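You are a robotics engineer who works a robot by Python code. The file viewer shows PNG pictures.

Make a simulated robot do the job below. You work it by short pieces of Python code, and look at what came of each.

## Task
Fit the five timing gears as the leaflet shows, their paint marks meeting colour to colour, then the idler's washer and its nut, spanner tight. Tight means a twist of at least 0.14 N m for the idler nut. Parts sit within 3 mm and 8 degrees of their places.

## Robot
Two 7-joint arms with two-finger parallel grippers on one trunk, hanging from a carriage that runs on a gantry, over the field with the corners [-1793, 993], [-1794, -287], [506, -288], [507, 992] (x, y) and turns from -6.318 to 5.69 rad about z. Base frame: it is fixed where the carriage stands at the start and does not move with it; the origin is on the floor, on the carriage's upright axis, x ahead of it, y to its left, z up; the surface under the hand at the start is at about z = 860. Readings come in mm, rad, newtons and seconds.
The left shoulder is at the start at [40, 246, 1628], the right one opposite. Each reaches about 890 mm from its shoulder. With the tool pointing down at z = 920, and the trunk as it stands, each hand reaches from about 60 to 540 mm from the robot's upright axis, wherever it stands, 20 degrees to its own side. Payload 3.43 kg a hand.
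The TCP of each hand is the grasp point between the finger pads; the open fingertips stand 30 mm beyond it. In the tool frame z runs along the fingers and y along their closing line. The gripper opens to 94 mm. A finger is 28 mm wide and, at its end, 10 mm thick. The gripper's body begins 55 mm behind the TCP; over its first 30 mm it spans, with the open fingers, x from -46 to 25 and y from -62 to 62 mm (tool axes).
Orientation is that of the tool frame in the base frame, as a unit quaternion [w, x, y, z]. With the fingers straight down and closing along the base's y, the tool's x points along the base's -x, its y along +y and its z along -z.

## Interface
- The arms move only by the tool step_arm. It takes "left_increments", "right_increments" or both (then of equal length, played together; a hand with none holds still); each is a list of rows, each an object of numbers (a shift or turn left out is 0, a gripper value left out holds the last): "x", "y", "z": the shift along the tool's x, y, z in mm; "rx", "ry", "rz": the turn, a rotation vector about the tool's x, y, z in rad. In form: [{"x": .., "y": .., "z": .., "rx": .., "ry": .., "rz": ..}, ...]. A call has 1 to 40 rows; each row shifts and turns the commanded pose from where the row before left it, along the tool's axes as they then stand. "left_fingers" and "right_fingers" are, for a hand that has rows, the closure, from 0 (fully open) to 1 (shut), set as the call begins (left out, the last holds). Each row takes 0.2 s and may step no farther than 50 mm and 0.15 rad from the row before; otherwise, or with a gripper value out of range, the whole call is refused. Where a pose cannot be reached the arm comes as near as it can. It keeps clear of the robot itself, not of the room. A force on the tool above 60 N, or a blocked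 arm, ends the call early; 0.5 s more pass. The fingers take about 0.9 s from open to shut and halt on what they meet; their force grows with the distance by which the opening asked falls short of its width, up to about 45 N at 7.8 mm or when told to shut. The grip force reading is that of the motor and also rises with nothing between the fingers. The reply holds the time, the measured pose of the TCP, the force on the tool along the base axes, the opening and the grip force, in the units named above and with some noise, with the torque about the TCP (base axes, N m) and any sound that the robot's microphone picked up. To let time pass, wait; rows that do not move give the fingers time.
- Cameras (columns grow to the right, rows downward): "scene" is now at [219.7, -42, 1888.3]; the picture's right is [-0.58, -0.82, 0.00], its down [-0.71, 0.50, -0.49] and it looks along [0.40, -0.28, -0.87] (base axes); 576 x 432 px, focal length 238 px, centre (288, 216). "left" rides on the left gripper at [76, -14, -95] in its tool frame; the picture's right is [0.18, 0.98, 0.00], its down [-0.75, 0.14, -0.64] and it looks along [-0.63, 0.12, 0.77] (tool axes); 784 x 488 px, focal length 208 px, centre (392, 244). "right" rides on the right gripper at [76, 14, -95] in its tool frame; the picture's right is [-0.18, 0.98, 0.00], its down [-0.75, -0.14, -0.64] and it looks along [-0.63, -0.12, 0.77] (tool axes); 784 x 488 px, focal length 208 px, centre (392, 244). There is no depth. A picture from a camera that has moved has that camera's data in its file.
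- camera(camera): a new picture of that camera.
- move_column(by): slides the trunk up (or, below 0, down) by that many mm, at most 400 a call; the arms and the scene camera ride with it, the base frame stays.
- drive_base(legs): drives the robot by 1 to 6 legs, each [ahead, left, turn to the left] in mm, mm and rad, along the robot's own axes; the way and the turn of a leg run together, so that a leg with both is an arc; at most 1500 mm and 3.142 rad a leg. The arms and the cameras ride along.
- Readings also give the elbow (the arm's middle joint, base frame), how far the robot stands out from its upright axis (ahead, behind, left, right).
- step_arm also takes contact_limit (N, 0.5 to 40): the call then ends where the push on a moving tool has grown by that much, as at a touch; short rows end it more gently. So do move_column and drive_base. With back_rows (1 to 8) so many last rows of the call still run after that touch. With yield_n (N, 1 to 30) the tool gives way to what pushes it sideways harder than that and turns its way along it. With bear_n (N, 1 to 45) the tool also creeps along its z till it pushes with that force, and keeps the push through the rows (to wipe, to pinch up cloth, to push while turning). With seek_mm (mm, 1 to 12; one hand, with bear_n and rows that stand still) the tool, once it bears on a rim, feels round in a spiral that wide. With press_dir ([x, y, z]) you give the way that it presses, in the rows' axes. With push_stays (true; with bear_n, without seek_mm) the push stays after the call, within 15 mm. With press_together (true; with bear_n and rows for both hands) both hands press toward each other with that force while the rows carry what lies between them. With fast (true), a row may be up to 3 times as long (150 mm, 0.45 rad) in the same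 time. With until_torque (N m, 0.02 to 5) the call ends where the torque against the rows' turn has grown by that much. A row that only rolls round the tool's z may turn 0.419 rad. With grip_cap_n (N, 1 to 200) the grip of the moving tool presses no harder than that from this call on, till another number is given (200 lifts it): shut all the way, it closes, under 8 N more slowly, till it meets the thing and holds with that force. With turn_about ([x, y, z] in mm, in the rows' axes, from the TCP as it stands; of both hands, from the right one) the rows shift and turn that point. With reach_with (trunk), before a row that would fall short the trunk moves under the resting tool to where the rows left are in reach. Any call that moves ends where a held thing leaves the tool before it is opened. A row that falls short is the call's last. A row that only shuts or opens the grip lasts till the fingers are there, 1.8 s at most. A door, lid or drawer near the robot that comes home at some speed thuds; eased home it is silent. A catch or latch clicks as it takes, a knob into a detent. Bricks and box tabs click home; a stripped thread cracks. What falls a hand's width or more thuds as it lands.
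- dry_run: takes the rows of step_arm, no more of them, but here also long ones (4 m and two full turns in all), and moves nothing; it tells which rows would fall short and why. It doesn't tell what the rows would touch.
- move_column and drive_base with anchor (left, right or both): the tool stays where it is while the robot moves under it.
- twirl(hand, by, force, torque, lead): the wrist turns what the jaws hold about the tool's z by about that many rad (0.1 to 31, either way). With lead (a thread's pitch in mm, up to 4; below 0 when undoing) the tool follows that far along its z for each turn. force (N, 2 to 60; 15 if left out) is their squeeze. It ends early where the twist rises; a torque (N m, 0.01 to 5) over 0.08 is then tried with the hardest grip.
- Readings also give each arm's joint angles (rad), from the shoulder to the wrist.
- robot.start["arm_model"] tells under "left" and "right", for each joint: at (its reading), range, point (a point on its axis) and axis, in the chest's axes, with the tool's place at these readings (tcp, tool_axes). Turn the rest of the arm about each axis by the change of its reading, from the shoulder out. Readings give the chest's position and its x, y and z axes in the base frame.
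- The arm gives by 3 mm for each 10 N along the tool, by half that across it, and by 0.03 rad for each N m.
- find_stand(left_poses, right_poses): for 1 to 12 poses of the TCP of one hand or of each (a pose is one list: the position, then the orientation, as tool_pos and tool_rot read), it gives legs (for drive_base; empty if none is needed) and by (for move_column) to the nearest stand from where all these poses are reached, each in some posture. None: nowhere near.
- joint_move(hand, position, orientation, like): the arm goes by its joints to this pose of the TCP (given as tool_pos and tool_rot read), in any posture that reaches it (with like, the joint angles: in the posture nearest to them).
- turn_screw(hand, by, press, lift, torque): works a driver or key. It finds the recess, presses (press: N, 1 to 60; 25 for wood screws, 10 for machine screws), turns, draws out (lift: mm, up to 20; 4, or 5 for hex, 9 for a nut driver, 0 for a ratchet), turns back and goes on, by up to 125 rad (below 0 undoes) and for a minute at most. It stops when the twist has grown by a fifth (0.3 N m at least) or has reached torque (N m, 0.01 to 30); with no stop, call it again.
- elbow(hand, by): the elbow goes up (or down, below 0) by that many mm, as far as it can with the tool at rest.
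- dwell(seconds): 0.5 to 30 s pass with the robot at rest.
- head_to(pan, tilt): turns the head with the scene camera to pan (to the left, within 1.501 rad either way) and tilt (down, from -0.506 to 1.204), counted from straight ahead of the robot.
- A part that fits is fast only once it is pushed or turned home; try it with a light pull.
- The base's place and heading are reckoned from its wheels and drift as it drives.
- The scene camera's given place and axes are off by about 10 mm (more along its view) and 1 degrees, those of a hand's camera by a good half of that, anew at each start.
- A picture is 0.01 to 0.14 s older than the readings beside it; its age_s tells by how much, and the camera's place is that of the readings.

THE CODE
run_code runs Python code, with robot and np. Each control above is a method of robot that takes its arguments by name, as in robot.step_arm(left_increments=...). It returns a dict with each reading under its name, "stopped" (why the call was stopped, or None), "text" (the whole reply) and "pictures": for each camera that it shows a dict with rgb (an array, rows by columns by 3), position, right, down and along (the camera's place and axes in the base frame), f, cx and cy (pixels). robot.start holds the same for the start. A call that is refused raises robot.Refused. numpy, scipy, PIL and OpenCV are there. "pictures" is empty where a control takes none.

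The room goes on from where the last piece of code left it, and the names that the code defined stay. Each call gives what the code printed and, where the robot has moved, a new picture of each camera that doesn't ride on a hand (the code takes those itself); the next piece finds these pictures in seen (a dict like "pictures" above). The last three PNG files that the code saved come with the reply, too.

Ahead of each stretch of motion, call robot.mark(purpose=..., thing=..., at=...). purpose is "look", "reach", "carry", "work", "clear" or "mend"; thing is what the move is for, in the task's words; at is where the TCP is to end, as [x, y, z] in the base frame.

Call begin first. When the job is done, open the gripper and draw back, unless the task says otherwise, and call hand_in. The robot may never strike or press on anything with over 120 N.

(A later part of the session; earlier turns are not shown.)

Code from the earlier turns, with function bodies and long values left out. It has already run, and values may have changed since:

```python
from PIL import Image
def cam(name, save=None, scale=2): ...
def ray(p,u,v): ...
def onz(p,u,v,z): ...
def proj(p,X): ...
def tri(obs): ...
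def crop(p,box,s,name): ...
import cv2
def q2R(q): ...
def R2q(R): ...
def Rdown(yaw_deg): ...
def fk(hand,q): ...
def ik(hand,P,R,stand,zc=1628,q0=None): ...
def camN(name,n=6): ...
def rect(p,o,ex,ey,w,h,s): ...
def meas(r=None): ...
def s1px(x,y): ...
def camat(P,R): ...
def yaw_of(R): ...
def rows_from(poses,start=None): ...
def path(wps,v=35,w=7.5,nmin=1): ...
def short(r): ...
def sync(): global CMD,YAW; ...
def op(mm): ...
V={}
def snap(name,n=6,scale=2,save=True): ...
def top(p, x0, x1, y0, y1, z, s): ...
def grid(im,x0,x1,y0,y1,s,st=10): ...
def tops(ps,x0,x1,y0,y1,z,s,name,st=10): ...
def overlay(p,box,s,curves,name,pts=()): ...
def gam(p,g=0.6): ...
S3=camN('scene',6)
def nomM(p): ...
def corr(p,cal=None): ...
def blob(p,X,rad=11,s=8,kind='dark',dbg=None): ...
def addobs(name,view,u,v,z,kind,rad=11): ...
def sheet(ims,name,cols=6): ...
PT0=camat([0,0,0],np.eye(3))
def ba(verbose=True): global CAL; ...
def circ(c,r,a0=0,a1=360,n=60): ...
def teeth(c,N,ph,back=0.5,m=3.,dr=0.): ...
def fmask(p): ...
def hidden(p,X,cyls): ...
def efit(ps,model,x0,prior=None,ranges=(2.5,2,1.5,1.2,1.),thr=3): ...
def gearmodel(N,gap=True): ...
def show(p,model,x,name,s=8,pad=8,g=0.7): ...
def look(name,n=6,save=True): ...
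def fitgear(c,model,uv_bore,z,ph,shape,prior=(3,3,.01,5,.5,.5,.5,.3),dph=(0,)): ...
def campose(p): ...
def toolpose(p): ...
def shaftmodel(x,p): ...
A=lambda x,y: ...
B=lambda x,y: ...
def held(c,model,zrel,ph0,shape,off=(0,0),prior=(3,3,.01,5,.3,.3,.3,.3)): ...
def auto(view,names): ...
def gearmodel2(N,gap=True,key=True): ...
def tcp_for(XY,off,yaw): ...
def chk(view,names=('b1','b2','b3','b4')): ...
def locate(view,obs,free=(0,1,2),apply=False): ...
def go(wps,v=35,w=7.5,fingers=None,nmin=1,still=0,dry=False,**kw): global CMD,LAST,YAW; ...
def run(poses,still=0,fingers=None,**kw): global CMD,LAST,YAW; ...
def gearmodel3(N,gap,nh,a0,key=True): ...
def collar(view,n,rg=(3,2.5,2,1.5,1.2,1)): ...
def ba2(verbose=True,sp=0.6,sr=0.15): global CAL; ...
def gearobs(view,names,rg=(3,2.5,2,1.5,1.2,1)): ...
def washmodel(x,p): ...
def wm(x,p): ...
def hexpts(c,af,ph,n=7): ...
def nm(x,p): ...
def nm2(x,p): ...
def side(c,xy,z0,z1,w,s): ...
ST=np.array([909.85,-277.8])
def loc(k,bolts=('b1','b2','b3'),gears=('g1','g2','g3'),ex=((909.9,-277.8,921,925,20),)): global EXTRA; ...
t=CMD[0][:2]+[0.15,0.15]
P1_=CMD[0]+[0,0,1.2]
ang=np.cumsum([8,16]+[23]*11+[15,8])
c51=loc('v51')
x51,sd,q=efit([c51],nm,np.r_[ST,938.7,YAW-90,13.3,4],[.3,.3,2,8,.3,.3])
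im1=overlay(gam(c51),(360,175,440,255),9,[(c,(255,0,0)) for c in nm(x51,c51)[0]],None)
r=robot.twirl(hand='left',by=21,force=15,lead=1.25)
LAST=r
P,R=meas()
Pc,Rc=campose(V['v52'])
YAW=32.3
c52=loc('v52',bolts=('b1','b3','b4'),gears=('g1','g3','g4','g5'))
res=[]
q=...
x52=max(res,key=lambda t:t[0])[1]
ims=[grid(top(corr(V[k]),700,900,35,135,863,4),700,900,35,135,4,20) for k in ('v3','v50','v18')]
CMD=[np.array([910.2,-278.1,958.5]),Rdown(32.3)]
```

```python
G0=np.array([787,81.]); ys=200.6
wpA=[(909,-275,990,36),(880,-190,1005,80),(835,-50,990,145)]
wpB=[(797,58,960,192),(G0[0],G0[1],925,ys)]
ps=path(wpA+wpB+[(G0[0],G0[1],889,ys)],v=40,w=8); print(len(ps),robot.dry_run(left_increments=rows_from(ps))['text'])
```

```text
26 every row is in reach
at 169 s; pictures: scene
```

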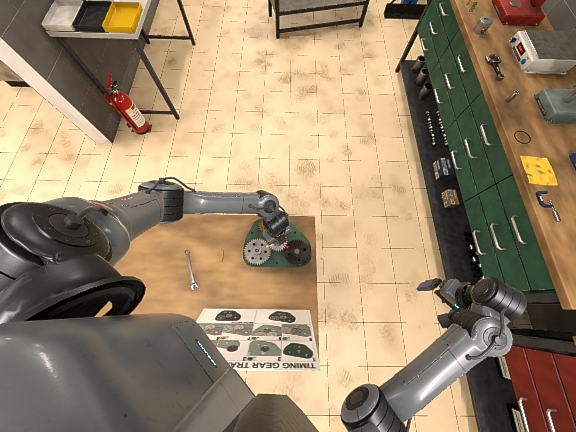

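```python
wp=[(910.2,-278.1,980,32.3),(888,-205,992,75),(842,-70,975,148),(797,56,950,194),(G0[0],G0[1],925,ys)]
ps=path(wp,v=40,w=8)
mk=fmask(V['v52'])
for i,(P,R) in enumerate(ps):
    c=corr(dict(pose=(P,R))); X=np.r_[ST,928]; uv=proj(c,X); d=X-c['position']
    ok=5<uv[0]<779 and 5<uv[1]<483 and not mk[int(uv[1]),int(uv[0])]
    print(i,P.round(),round(yaw_of(R)),uv.round(),ok,'elev',round(np.degrees(np.arctan2(-d[2],np.hypot(*d[:2])))),'depth',round(d@c['along']))
print(robot.dry_run(left_increments=rows_from(ps))['text'])
```

```text
0 [ 910. -278.  978.] 32 [395. 207.] True elev 60 depth 158
1 [ 910. -276.  983.] 34 [398. 205.] True elev 61 depth 162
2 [ 907. -269.  987.] 38 [405. 207.] True elev 60 depth 167
3 [ 904. -258.  989.] 44 [414. 214.] False elev 58 depth 174
4 [ 900. -245.  990.] 52 [422. 224.] False elev 55 depth 183
5 [ 896. -231.  991.] 60 [426. 237.] False elev 51 depth 193
6 [ 892. -217.  992.] 68 [425. 250.] False elev 48 depth 204
7 [ 888. -205.  992.] 75 [422. 261.] False elev 45 depth 214
8 [ 884. -194.  992.] 81 [416. 270.] False elev 43 depth 222
9 [ 881. -183.  991.] 88 [409. 279.] False elev 41 depth 230
10 [ 877. -172.  990.] 94 [399. 286.] True elev 39 depth 238
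11 [ 874. -162.  989.] 100 [389. 293.] True elev 37 depth 244
12 [ 870. -151.  988.] 106 [377. 299.] False elev 35 depth 249
13 [ 866. -140.  986.] 112 [363. 305.] True elev 34 depth 253
14 [ 862. -129.  985.] 119 [348. 309.] False elev 32 depth 255
15 [ 858. -117.  983.] 125 [331. 312.] False elev 31 depth 256
16 [ 854. -105.  981.] 131 [313. 314.] False elev 30 depth 256
17 [850. -93. 979.] 137 [292. 315.] False elev 28 depth 253
18 [845. -80. 976.] 144 [269. 315.] False elev 27 depth 248
19 [841. -66. 974.] 150 [243. 313.] True elev 26 depth 241
20 [835. -51. 972.] 156 [213. 309.] True elev 25 depth 232
21 [830. -35. 970.] 163 [177. 302.] True elev 24 depth 220
22 [824. -19. 968.] 169 [134. 292.] True elev 23 depth 205
23 [818.  -1. 965.] 175 [ 80. 278.] True elev 22 depth 187
24 [812.  17. 962.] -178 [ 10. 258.] True elev 21 depth 166
25 [805.  35. 957.] -172 [-89. 229.] False elev 19 depth 141
26 [798.  55. 951.] -166 [-240.  183.] False elev 18 depth 114
27 [791.  71. 936.] -162 [-499.  127.] False elev 15 depth 84
28 [787.  81. 925.] -159 [-802.   71.] False elev 13 depth 64
every row is in reach
at 169 s; pictures: scene
```

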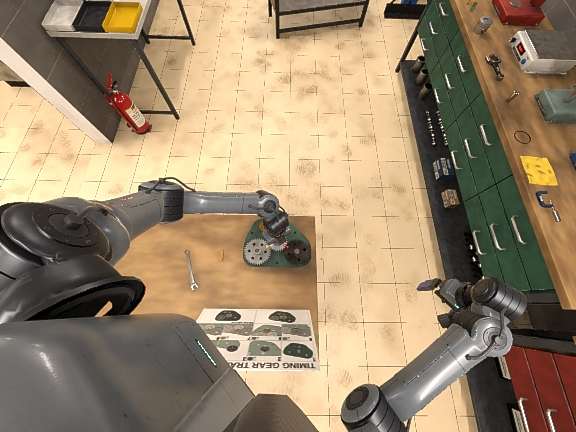

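```python
robot.mark(purpose='reach',thing='spanner',at=[787,81,889])
r=go([(910.2,-278.1,980,32.3),(892,-215,992,68),(818,-1,962,175)],v=40,w=8,fingers=op(32))
c53=look('v53'); c53=loc('v53',bolts=('b1','b2'),gears=('g1',))
r=go([(795,62,946,196),(G0[0],G0[1],920,ys)],v=30,w=8)
c54=look('v54')
im=side(gam(c53,0.8),ST,900,948,60,14).copy()
for z in range(905,948,5): cv2.line(im,(0,(948-z)*14),(30,(948-z)*14),(255,255,0),1); cv2.putText(im,str(z),(32,(948-z)*14+4),0,.45,(255,255,0),1)
def toside(c,X,xy=ST,z1=948,w=60,s=14):
    C=c['position']; d=np.asarray(xy)-C[:2]; D=np.linalg.norm(d); d/=D; e=np.array([d[1],-d[0]])
    t_=D/((X[:,:2]-C[:2])@d); Q=C+t_[:,None]*(X-C); return np.stack([((Q[:,:2]-xy)@e+w/2)*s,(z1-Q[:,2])*s],1)
im2=im.copy()
for X in hexpts([*ST,934.9],13,0.3)+hexpts([*ST,924.9],13,0.3)+[circ([*ST,925],18.5),circ([*ST,921],18.5),circ([*ST,920.5],21)]:
    cv2.polylines(im2,[np.round(toside(c53,X)).astype(np.int32)],False,(255,0,0),1,cv2.LINE_AA)
sheet([im,im2],'a.png',2)
```

```text
t 175.0 P [816.2  -1.4 963.4] yaw 175.5 tilt [-0.24 -0.22] F [-0.3, 0.5, 0.2] T [0.01, -0.01, -0.01] open 31.9 grip 0.1 q [-0.792, 0.639, -0.124, 1.754, -0.476, -0.761, 1.625] elb [718.6, 218.6, 1412.2] stopped: None
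   > left joints allow a turn about the tool's z of: [5.411, -2.269]
   rows 25 CMD [818.  -1. 962.] 175.0
v53 tool [818.  -1. 962.] yaw 175.00 tilt [0. 0.] minus cmd [0. 0. 0.] sd [0. 0. 0.]
v53 b1 shift [-0.87  1.84]
v53 b2 shift [ 0.55 -0.99]
v53 g1 [-0.21  0.15 -0.49] 297.16 (644, 0.2079322042398028)
shift {0: np.float64(-3.02), 1: np.float64(0.34), 2: np.float64(1.35), 5: np.float64(0.66)} rms px 0.28
v53 located [814.98  -0.66 963.35] 175.66
t 176.5 P [785.7  78.5 920.4] yaw -158.9 tilt [-0.47  0.03] F [-0.8, 0.3, 0.5] T [-0.01, 0.0, 0.01] open 31.9 grip 0.0 q [-0.89, 0.494, -0.01, 1.559, -0.363, -0.578, 1.768] elb [663.0, 219.7, 1415.9] stopped: None
   > left joints allow a turn about the tool's z of: [5.76, -2.094]
   rows 5 CMD [787.  81. 920.] 200.6
v54 tool [787.  81. 920.] yaw -159.40 tilt [0. 0.] minus cmd [0. 0. 0.] sd [0. 0. 0.]
at 176 s; pictures: scene, v53.png, v54.png, a.png
```

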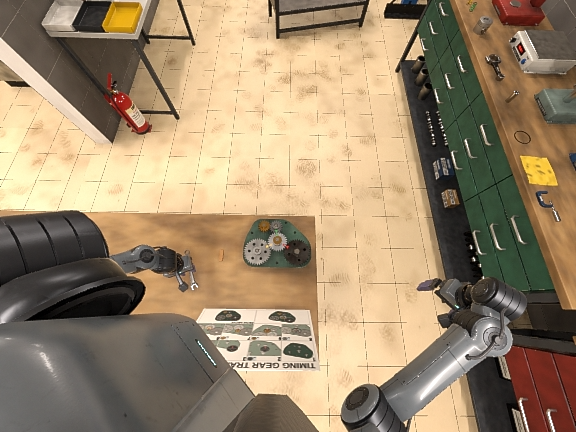

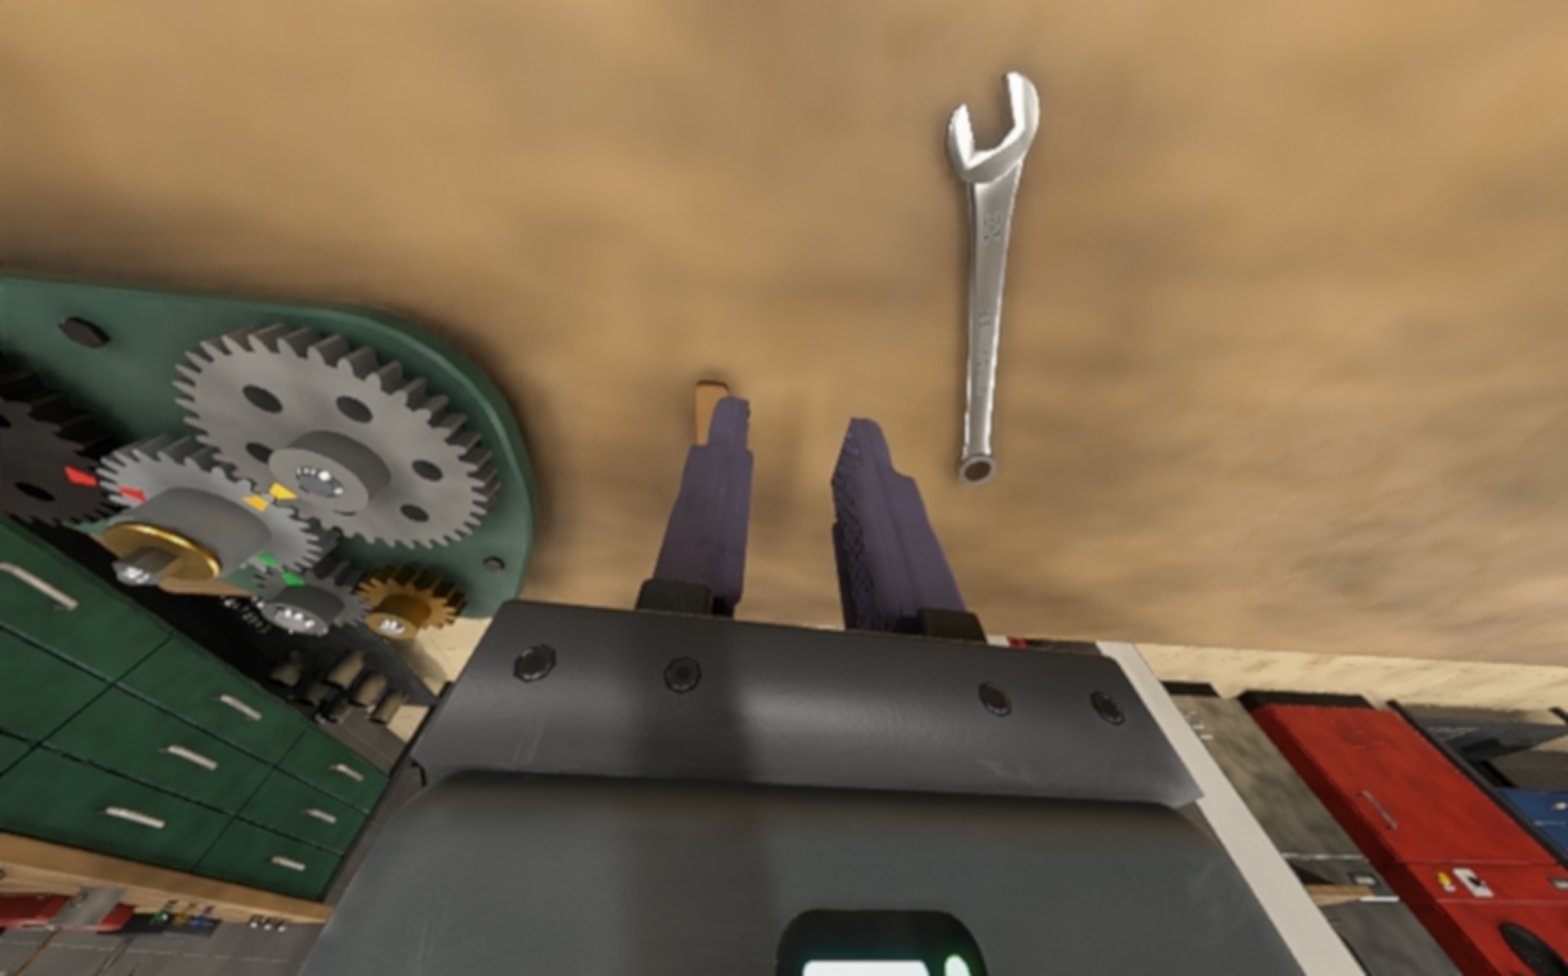

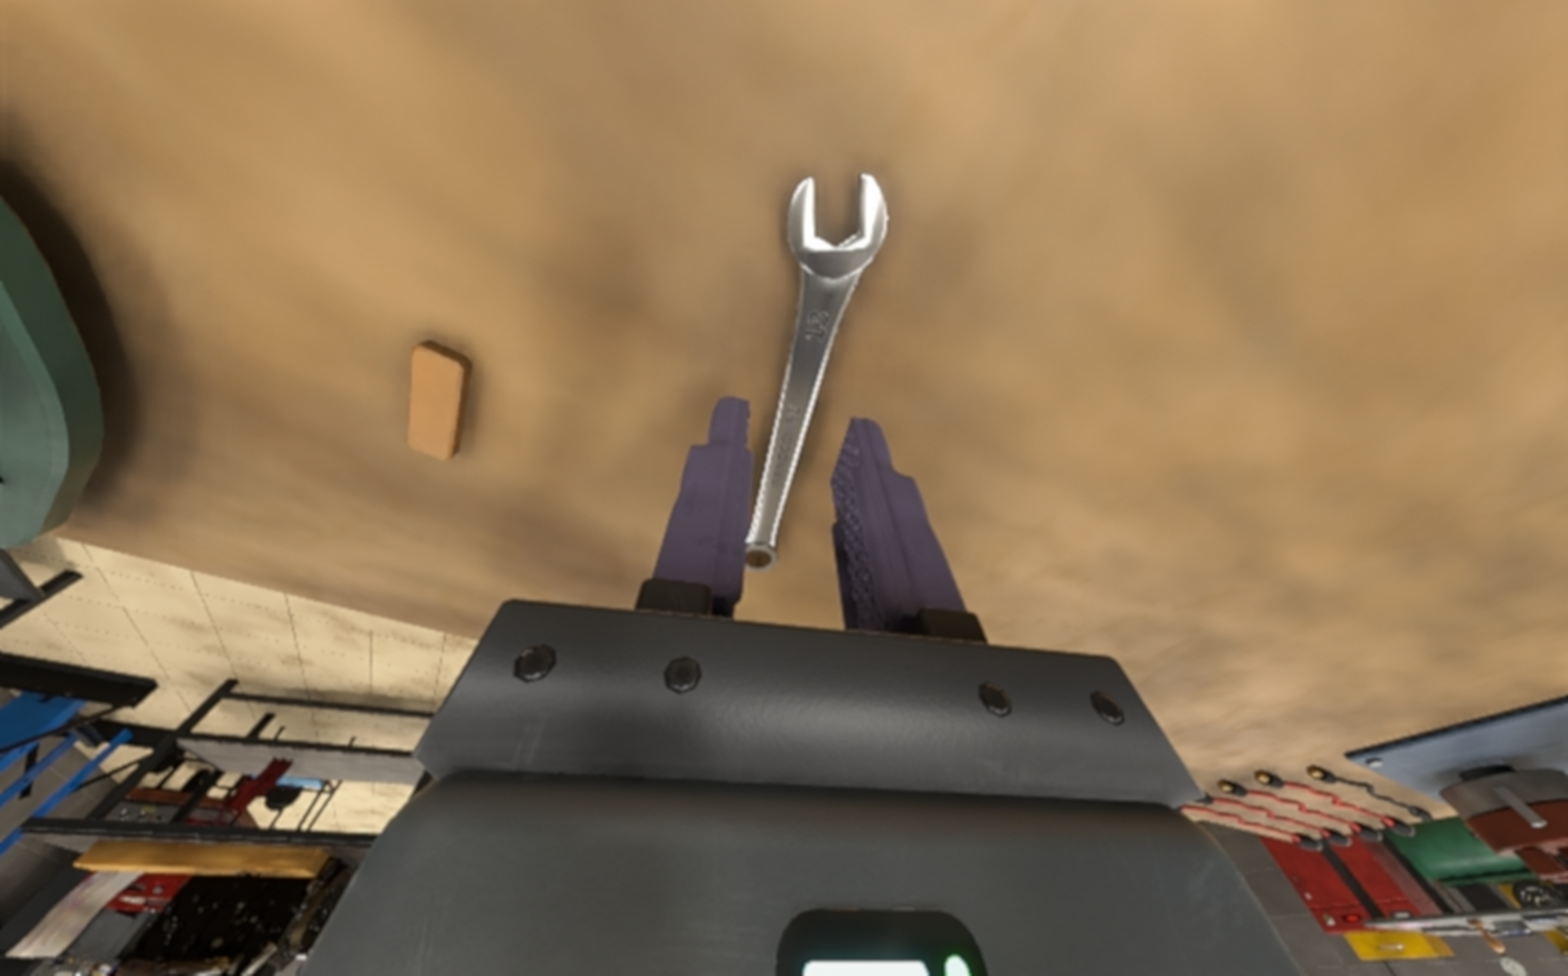

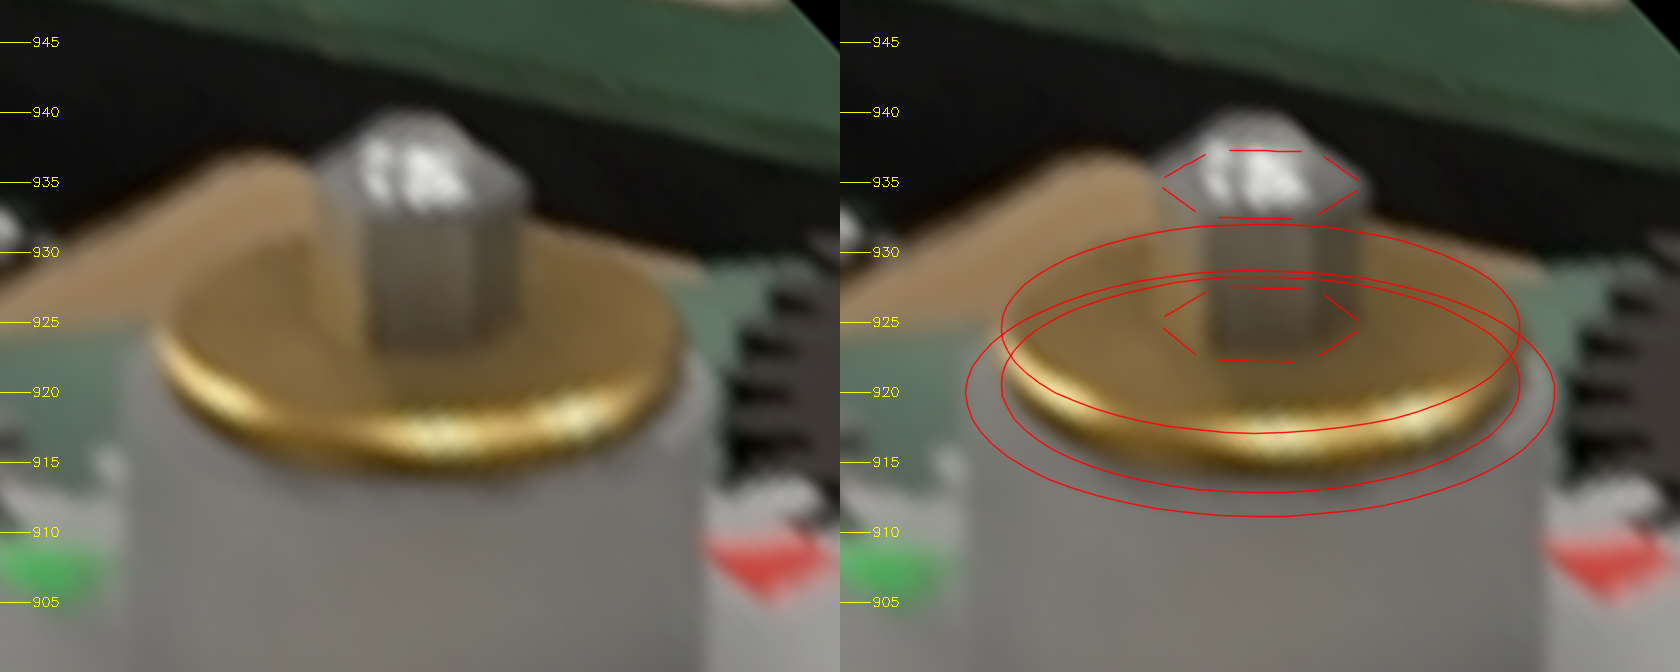

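```python
def toolview(p,zrel,x0,x1,y0,y1,s,g=1.0):
    c=corr(PT0); c['rgb']=gam(p,g)['rgb']
    # picture: up = tool +x, right = tool +y
    im=rect(c,[x1,y0,zrel],[0,1,0],[-1,0,0],y1-y0,x1-x0,s).copy()
    for x in range(int(np.ceil(x0/5))*5,int(x1)+1,5):
        v=int((x1-x)*s)
        if x%10==0: cv2.putText(im,str(x),(2,v+4),0,0.4,(255,255,0),1)
        for y in range(int(np.ceil(y0/5))*5,int(y1)+1,5): cv2.circle(im,(int((y-y0)*s),v),1,(0,200,255) if y else (255,0,0),-1)
    for y in range(int(np.ceil(y0/10))*10,int(y1)+1,10): cv2.putText(im,str(y),(int((y-y0)*s)-8,12),0,0.4,(255,255,0),1)
    return im
for n,o in dict(tipL=[(c53,963/2,104/2),(c54,812/2,178/2),(corr(V['v18']),466/2,75/2)],tipR=[(c53,1007/2,73/2),(c54,863/2,174/2),(corr(V['v18']),408/2,59/2)],ring=[(c53,977/2,469/2),(c54,760/2,558/2),(corr(V['v3']),966/2,133/2)]).items(): print(n,tri(o))
sheet([toolview(c54,920-864,-25,85,-25,25,9),toolview(c54,920-861,-25,85,-25,25,9)],'a.png',2)
```

```text
tipL (array([721.6 ,  48.12, 860.65]), [array([-0.6,  3. ]), array([ 0.7, -3.5]), array([-0.7, -0.6])])
tipR (array([713.25,  59.75, 862.  ]), [array([-0.1,  3.9]), array([ 0.9, -4. ]), array([0.1, 0.3])])
ring (array([866.08, 110.67, 868.15]), [array([-0.3,  1.1]), array([-0.1, -1.1]), array([ 1.3, -1.3])])
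at 176 s; pictures: a.png
```

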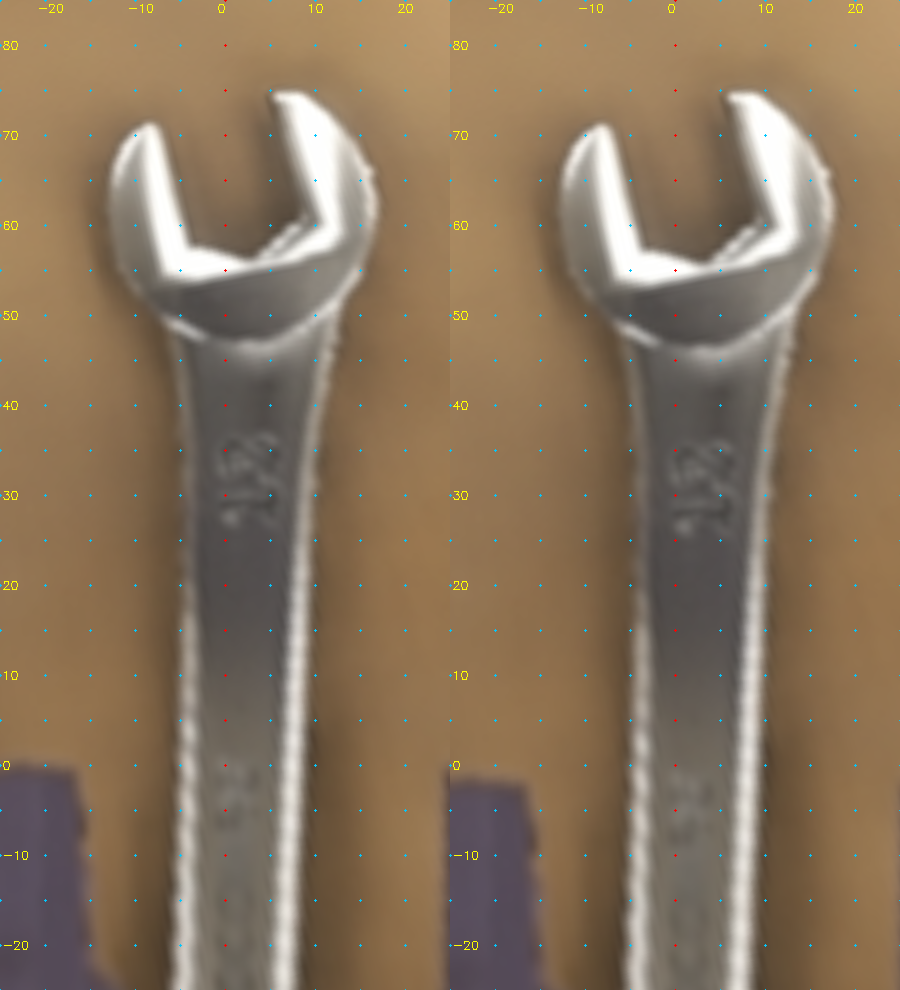

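```python
G1=(CMD[0]+CMD[1]@[0,1.85,0])[:2]; ys=199.1
r=go([(G1[0],G1[1],897,ys)],v=14)
r=go([(G1[0],G1[1],888.6,ys)],v=3,contact_limit=8,still=2)
c55=look('v55',save=False)
sheet([toolview(c55,25,-25,85,-25,25,9)],'a.png',1)
```

```text
t 177.3 P [785.1  80.  898. ] yaw -160.3 tilt [-0.45 -0.08] F [0.9, -0.9, -0.7] T [-0.03, 0.0, 0.0] open 31.9 grip 0.2 q [-0.833, 0.496, -0.063, 1.464, -0.33, -0.538, 1.73] elb [672.2, 209.8, 1401.3] stopped: None
   > left joints allow a turn about the tool's z of: [6.109, -2.269]
   rows 2 CMD [786.35  82.73 897.  ] 199.1
t 178.6 P [784.2  79.9 890.7] yaw -160.3 tilt [-0.45 -0.08] F [-1.0, -0.7, 1.0] T [-0.02, -0.05, -0.01] open 31.9 grip 0.0 q [-0.808, 0.485, -0.075, 1.426, -0.323, -0.522, 1.716] elb [670.5, 206.3, 1397.2] stopped: None
   > left joints allow a turn about the tool's z of: [6.109, -2.269]
   rows 6 CMD [786.35  82.73 888.6 ] 199.1
v55 tool [786.35  82.73 888.6 ] yaw -160.90 tilt [0. 0.] minus cmd [0. 0. 0.] sd [0. 0. 0.]
at 179 s; pictures: scene, a.png
```

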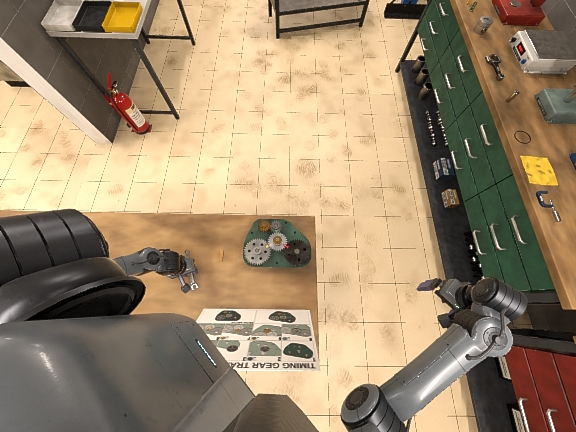

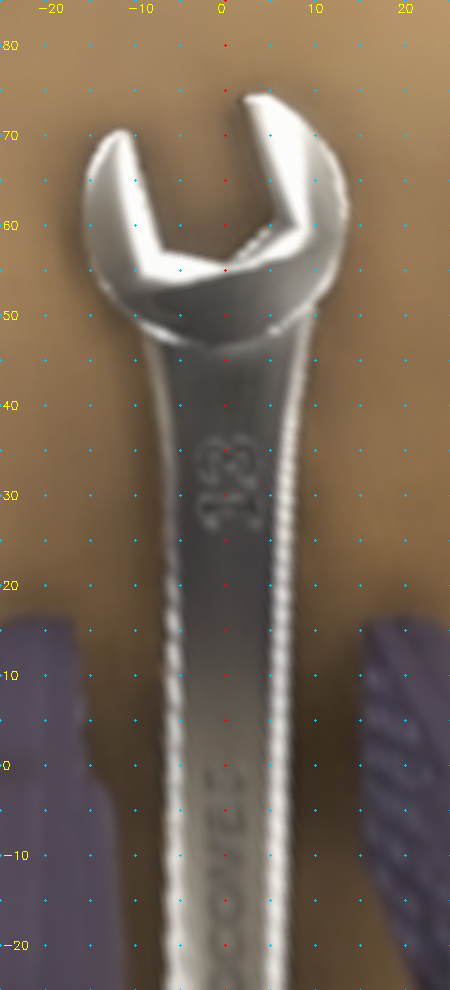

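```python
r=go([(G1[0],G1[1],888.6,ys)],fingers=1.0,grip_cap_n=200,still=1)
assert 10<r['left_opening']<16
c56=look('v56',save=False)
HOME=(CMD[0].copy(),YAW)
J=np.array([62.9,-1.3]); yw=195.2; ja=np.radians(210.3); u=np.array([np.cos(ja),np.sin(ja)])
t=tcp_for(ST-25*u,J,yw); print(t)
wp=[(789,79,925,ys),(880,-70,985,197),(t[0]-8,t[1]+22,980,yw),(t[0],t[1],958.5,yw)]
d=robot.dry_run(left_increments=rows_from(path(wp)))['text']; print(d); assert 'every row' in d
robot.mark(purpose='carry',thing='spanner',at=[float(t[0]),float(t[1]),957])
r=go(wp,v=32)
c57=look('v57'); c57=loc('v57',bolts=('b1','b2','b3','b4'),gears=('g1','g2'),ex=((909.9,-277.8,921,925,20),))
sheet([toolview(c56,25,-5,105,-30,25,9),toolview(c57,25,-5,105,-30,25,9)],'a.png',2)
```

```text
t 179.8 P [784.2  79.9 890.8] yaw -160.3 tilt [-0.43 -0.19] F [0.2, -1.0, 0.3] T [-0.03, 0.09, -0.02] open 13.2 grip 44.7 q [-0.808, 0.485, -0.075, 1.426, -0.323, -0.522, 1.716] elb [670.5, 206.3, 1397.2] stopped: None
   > left joints allow a turn about the tool's z of: [6.109, -2.269]
   rows 2 CMD [786.35  82.73 888.6 ] 199.1
v56 tool [786.35  82.73 888.6 ] yaw -160.90 tilt [0. 0.] minus cmd [0. 0. 0.] sd [0. 0. 0.]
[ 991.79 -247.44]
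every row is in reach
t 183.5 P [ 993.3 -245.7  959.5] yaw -164.3 tilt [-0.24  0.08] F [0.7, 0.8, 0.2] T [-0.02, 0.01, -0.02] open 13.2 grip 44.7 q [0.068, 0.347, -0.155, 1.183, -0.805, -1.063, 1.944] elb [814.6, -2.9, 1310.6] stopped: None
   > left joints allow a turn about the tool's z of: [6.283, -2.793]
   rows 16 CMD [ 991.79 -247.44  958.5 ] 195.2
v57 tool [ 991.79 -247.44  958.5 ] yaw -164.80 tilt [0. 0.] minus cmd [0. 0. 0.] sd [0. 0. 0.]
v57 b2 shift [ 1.46 -0.87]
v57 b3 shift [ 0.24 -0.64]
v57 b4 shift [ 0.5  -0.93]
v57 g1 [ 1.24 -0.57 -0.3 ] 297.52 (418, 0.24558633943964597)
v57 g2 [0. 0. 0.] 62.1 (0, 0.0)
shift {0: np.float64(-0.94), 1: np.float64(1.02), 2: np.float64(0.41), 5: np.float64(0.29)} rms px 0.15
v57 located [ 990.85 -246.42  958.91] -164.51
at 184 s; pictures: scene, v57.png, a.png
```

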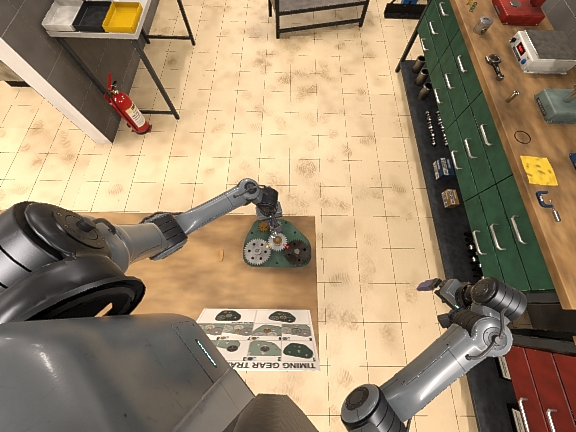

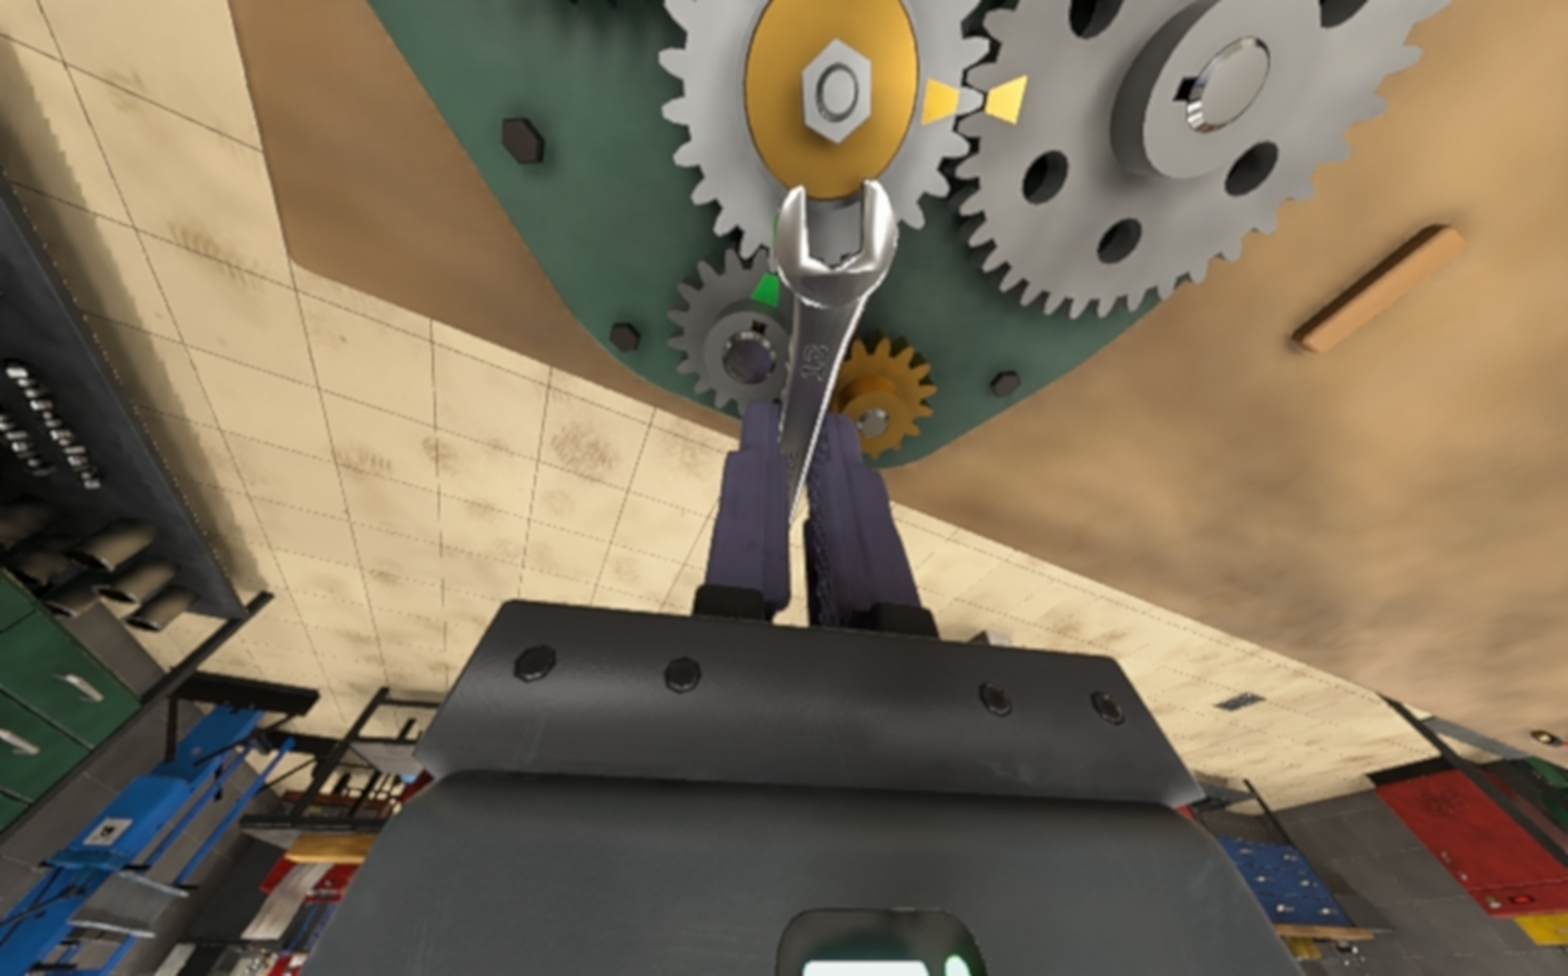

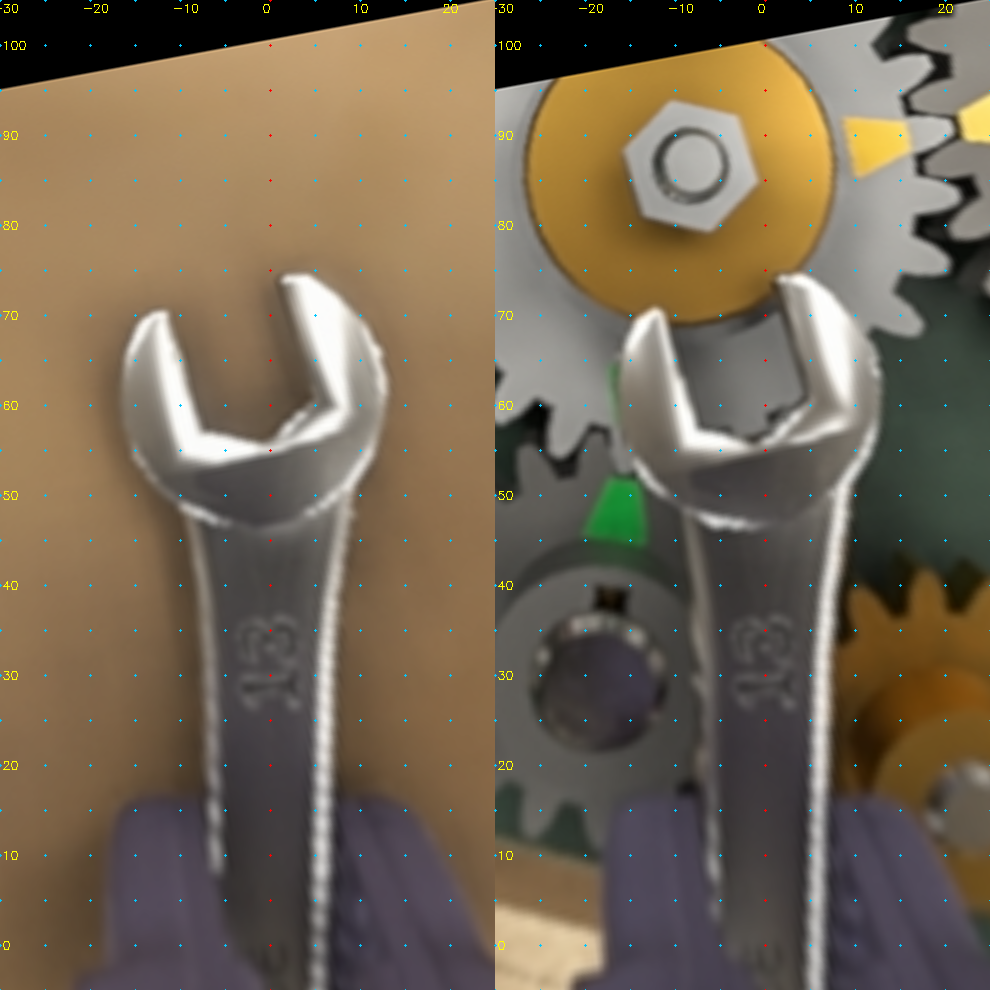

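```python
x57,sd,q=efit([c57],nm,np.r_[ST,934.9,1,13.2,4.2],[1,1,.01,8,.3,.3]); nrel=c57['TR'].T@(x57[:3]-c57['TP']); print(x57,q,nrel)
NC=(CMD[0]+CMD[1]@nrel)[:2]   # nut axis in the commanded frame
J=np.array([63.1,-2.12])
yw=YAW+((x57[3]+210)-(yaw_of(c57['TR'])%360+14.9)); print(yw)
ja=np.radians(yw+14.9); u=np.array([np.cos(ja),np.sin(ja)])
t1=tcp_for(NC-19*u,J,yw); t=tcp_for(NC,J,yw)
robot.mark(purpose='work',thing='idler nut, with the spanner',at=[float(t[0]),float(t[1]),957])
r=go([(t1[0],t1[1],957,yw),(t[0],t[1],957,yw)],v=3.5,contact_limit=8,still=2)
c58=look('v58',save=False)
sheet([toolview(c58,24,35,95,-30,30,14)],'a.png',1)
c58=loc('v58',bolts=('b1','b2','b3','b4'),gears=('g1',))
x58,sd,q=efit([c58],nm,x57,[1,1,.01,8,.3,.3]); print(x58,q,c58['TR'].T@(x58[:3]-c58['TP']))
```

```text
[ 909.73 -277.6   934.9     2.01   13.29    4.23] (66, 0.12443415537674443) [86.5  -8.39 24.01]
196.81975210207517
t 185.7 P [ 971.1 -257.7  958.4] yaw -163.0 tilt [-0.26  0.19] F [0.5, 0.2, -0.9] T [0.04, 0.0, -0.08] open 13.2 grip 45.5 q [0.044, 0.321, -0.178, 1.222, -0.768, -1.091, 1.97] elb [802.7, -5.4, 1305.2] stopped: None
   > left joints allow a turn about the tool's z of: [6.283, -2.618]
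   rows 10 CMD [ 970.3  -257.93  957.  ] 196.82
v58 tool [ 970.3  -257.93  957.  ] yaw -163.18 tilt [0. 0.] minus cmd [0. 0. 0.] sd [0. 0. 0.]
v58 b2 shift [ 0.72 -0.85]
v58 b3 shift [ 0.61 -0.94]
v58 b4 shift [ 0.72 -0.81]
v58 g1 [ 0.44 -1.05 -0.31] 297.78 (565, 0.23426642607267145)
shift {0: np.float64(-0.6), 1: np.float64(0.96), 2: np.float64(0.09), 5: np.float64(-0.07)} rms px 0.15
v58 located [ 969.7  -256.97  957.09] -163.26
[ 909.75 -277.5   934.9     2.3    13.59    4.34] (62, 0.205002597401037) [63.32 -2.39 22.19]
at 186 s; pictures: scene, a.png
```

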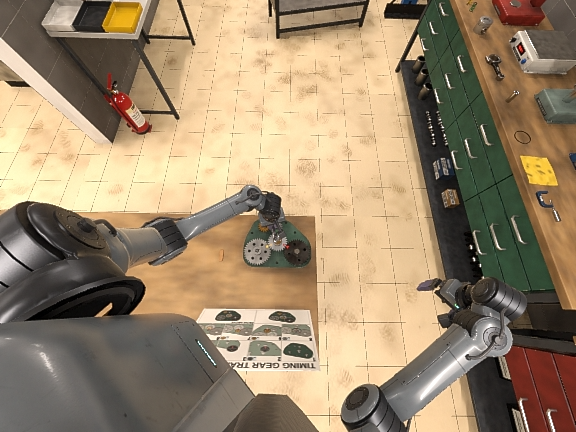

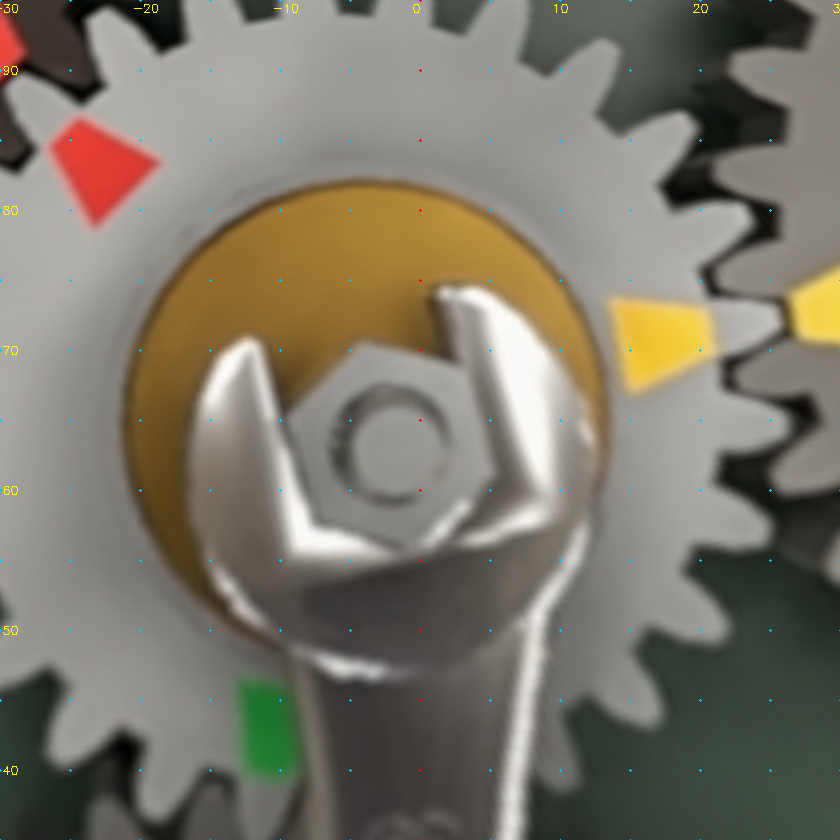

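```python
def twist(r):
    F=np.array(r['left_force']); T=np.array(r['left_wrist_torque']); a=(CMD[1]@[63.3,-2.3,27])/1000
    return float((T-np.cross(a,F))[2])
NUT=[x58.copy()]
def turn(deg,step=1.5,lim=0.35,tag='v59'):
    n=int(round(abs(deg)/step)); y0=YAW; z=CMD[0][2]
    poses=[(np.r_[tcp_for(NC,J,y0-deg*k/n),z],Rdown(y0-deg*k/n)) for k in range(1,n+1)]
    r=run(poses,still=3,**(dict(until_torque=lim) if lim else {}))
    print('twist about nut',round(twist(r),3))
    return nutlook(tag)
def nutlook(tag):
    look(tag,save=False); c=loc(tag,bolts=('b1','b2','b3','b4'),gears=('g1',))
    res=[]
    for d in (0,4,8):
        x,sd,q=efit([c],nm,np.r_[909.75,-277.55,934.9,yaw_of(c['TR'])%360+14.9-210+d,13.4,4.3],[1,1,.01,8,.3,.3]); res.append((q[0]/q[1],x,q))
    _,x,q=max(res,key=lambda t:t[0]); NUT.append(x); print('nut',x,q,c['TR'].T@(x[:3]-c['TP']))
    sheet([cv2.resize(toolview(c,23,40,90,-27,23,14),(700,700)),cv2.resize(show(c,nm,x,None,10,pad=14),(700,700))],'a.png',2)
    return c
e=tcp_for(NC,J,YAW-18)
robot.mark(purpose='work',thing='idler nut, with the spanner',at=[float(e[0]),float(e[1]),957])
c59=turn(18,1.5,0.35,'v59')
```

```text
t 189.3 P [ 974.8 -269.6  957.6] yaw -174.3 tilt [-0.58  0.2 ] F [0.2, 0.9, -0.1] T [0.02, 0.04, 0.0] open 13.2 grip 45.0 q [0.108, 0.351, -0.26, 1.171, -0.815, -1.049, 1.874] elb [819.1, -14.5, 1312.7] stopped: stopped in row 9 (left hand): the torque grew by the amount asked; the commanded pose is now the measured one
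   > left joints allow a turn about the tool's z of: [6.283, -2.967]
   > stopped in row 9 (left hand): the torque grew by the amount asked; the commanded pose is now the measured one
   rows 15 CMD [ 973.08 -269.82  957.  ] 185.72
twist about nut 0.055
v59 tool [ 973.08 -269.82  957.  ] yaw -174.28 tilt [0. 0.] minus cmd [0. 0. 0.] sd [0. 0. 0.]
v59 b2 shift [ 0.59 -1.05]
v59 b3 shift [ 0.93 -1.14]
v59 b4 shift [ 1.02 -0.95]
v59 g1 [ 0.38 -1.31 -0.7 ] 297.94 (459, 0.24688795384360782)
shift {0: np.float64(-0.8), 1: np.float64(1.15), 2: np.float64(0.15), 5: np.float64(-0.23)} rms px 0.17
v59 located [ 972.29 -268.66  957.15] -174.51
nut [ 909.48 -277.35  934.9    -7.02   13.61    4.34] (64, 0.23069621594738268) [63.35 -2.63 22.25]
at 189 s; pictures: scene, a.png
```

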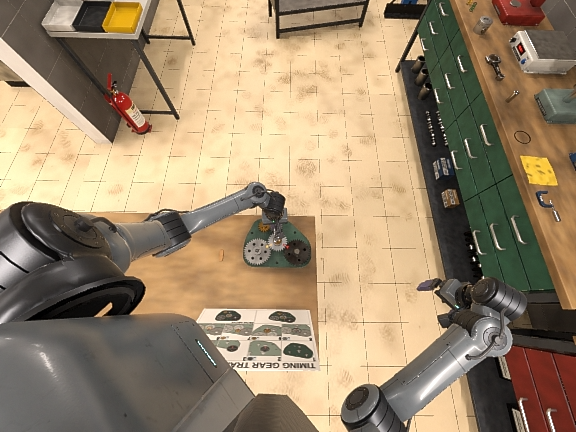

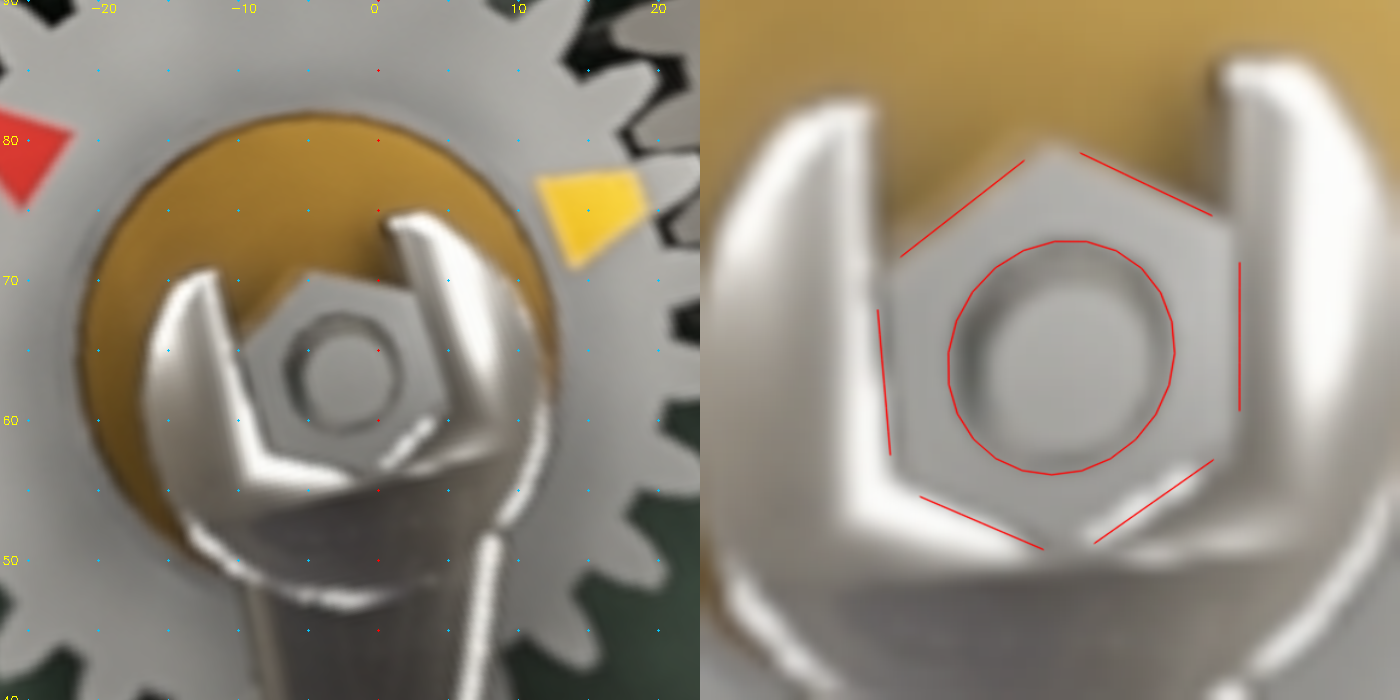

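```python
e=tcp_for(NC,J,YAW-1.2)
robot.mark(purpose='work',thing='idler nut, with the spanner',at=[float(e[0]),float(e[1]),957])
c60=turn(1.2,0.4,None,'v60')
print(LAST['text'][:330])
```

```text
t 190.6 P [ 974.3 -269.7  957.3] yaw -175.0 tilt [-0.47  0.21] F [-0.1, 1.3, -1.0] T [-0.04, 0.02, 0.22] open 13.2 grip 44.9 q [0.11, 0.351, -0.267, 1.171, -0.813, -1.049, 1.866] elb [821.1, -13.9, 1313.1] stopped: None
   > left joints allow a turn about the tool's z of: [6.283, -2.967]
   rows 6 CMD [ 973.25 -271.13  957.  ] 184.52
twist about nut 0.303
v60 tool [ 973.25 -271.13  957.  ] yaw -175.48 tilt [0. 0.] minus cmd [0. 0. 0.] sd [0. 0. 0.]
v60 b2 shift [ 1.38 -1.79]
v60 b3 shift [ 0.06 -1.59]
v60 b4 shift [ 0.42 -1.92]
v60 g1 [ 1.09 -0.92 -0.83] 297.35 (465, 0.24764813829308419)
shift {0: np.float64(-0.76), 1: np.float64(1.84), 2: np.float64(0.3), 5: np.float64(0.34)} rms px 0.1
v60 located [ 972.49 -269.29  957.3 ] -175.14
nut [ 909.59 -277.38  934.9    -7.51   13.55    4.36] (61, 0.20292630996394975) [63.37 -2.73 22.4 ]
t: 190.6
left_tool_pos: [974.3, -269.7, 957.3]
left_tool_rot: [-0.004, -0.044, 0.999, 0.002]
left_force: [-0.1, 1.3, -1.0]
left_mean force: [0.38, 1.61, -1.37]
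left_wrist_torque: [-0.04, 0.02, 0.22]
left_opening: 13.2
left_grip_force: 44.9
left_joint angles: [0.11, 0.351, -0.267, 1.171, -0.813, -1.049, 1.866]
left_elbow: [821.1,
at 191 s; pictures: scene, a.png
```

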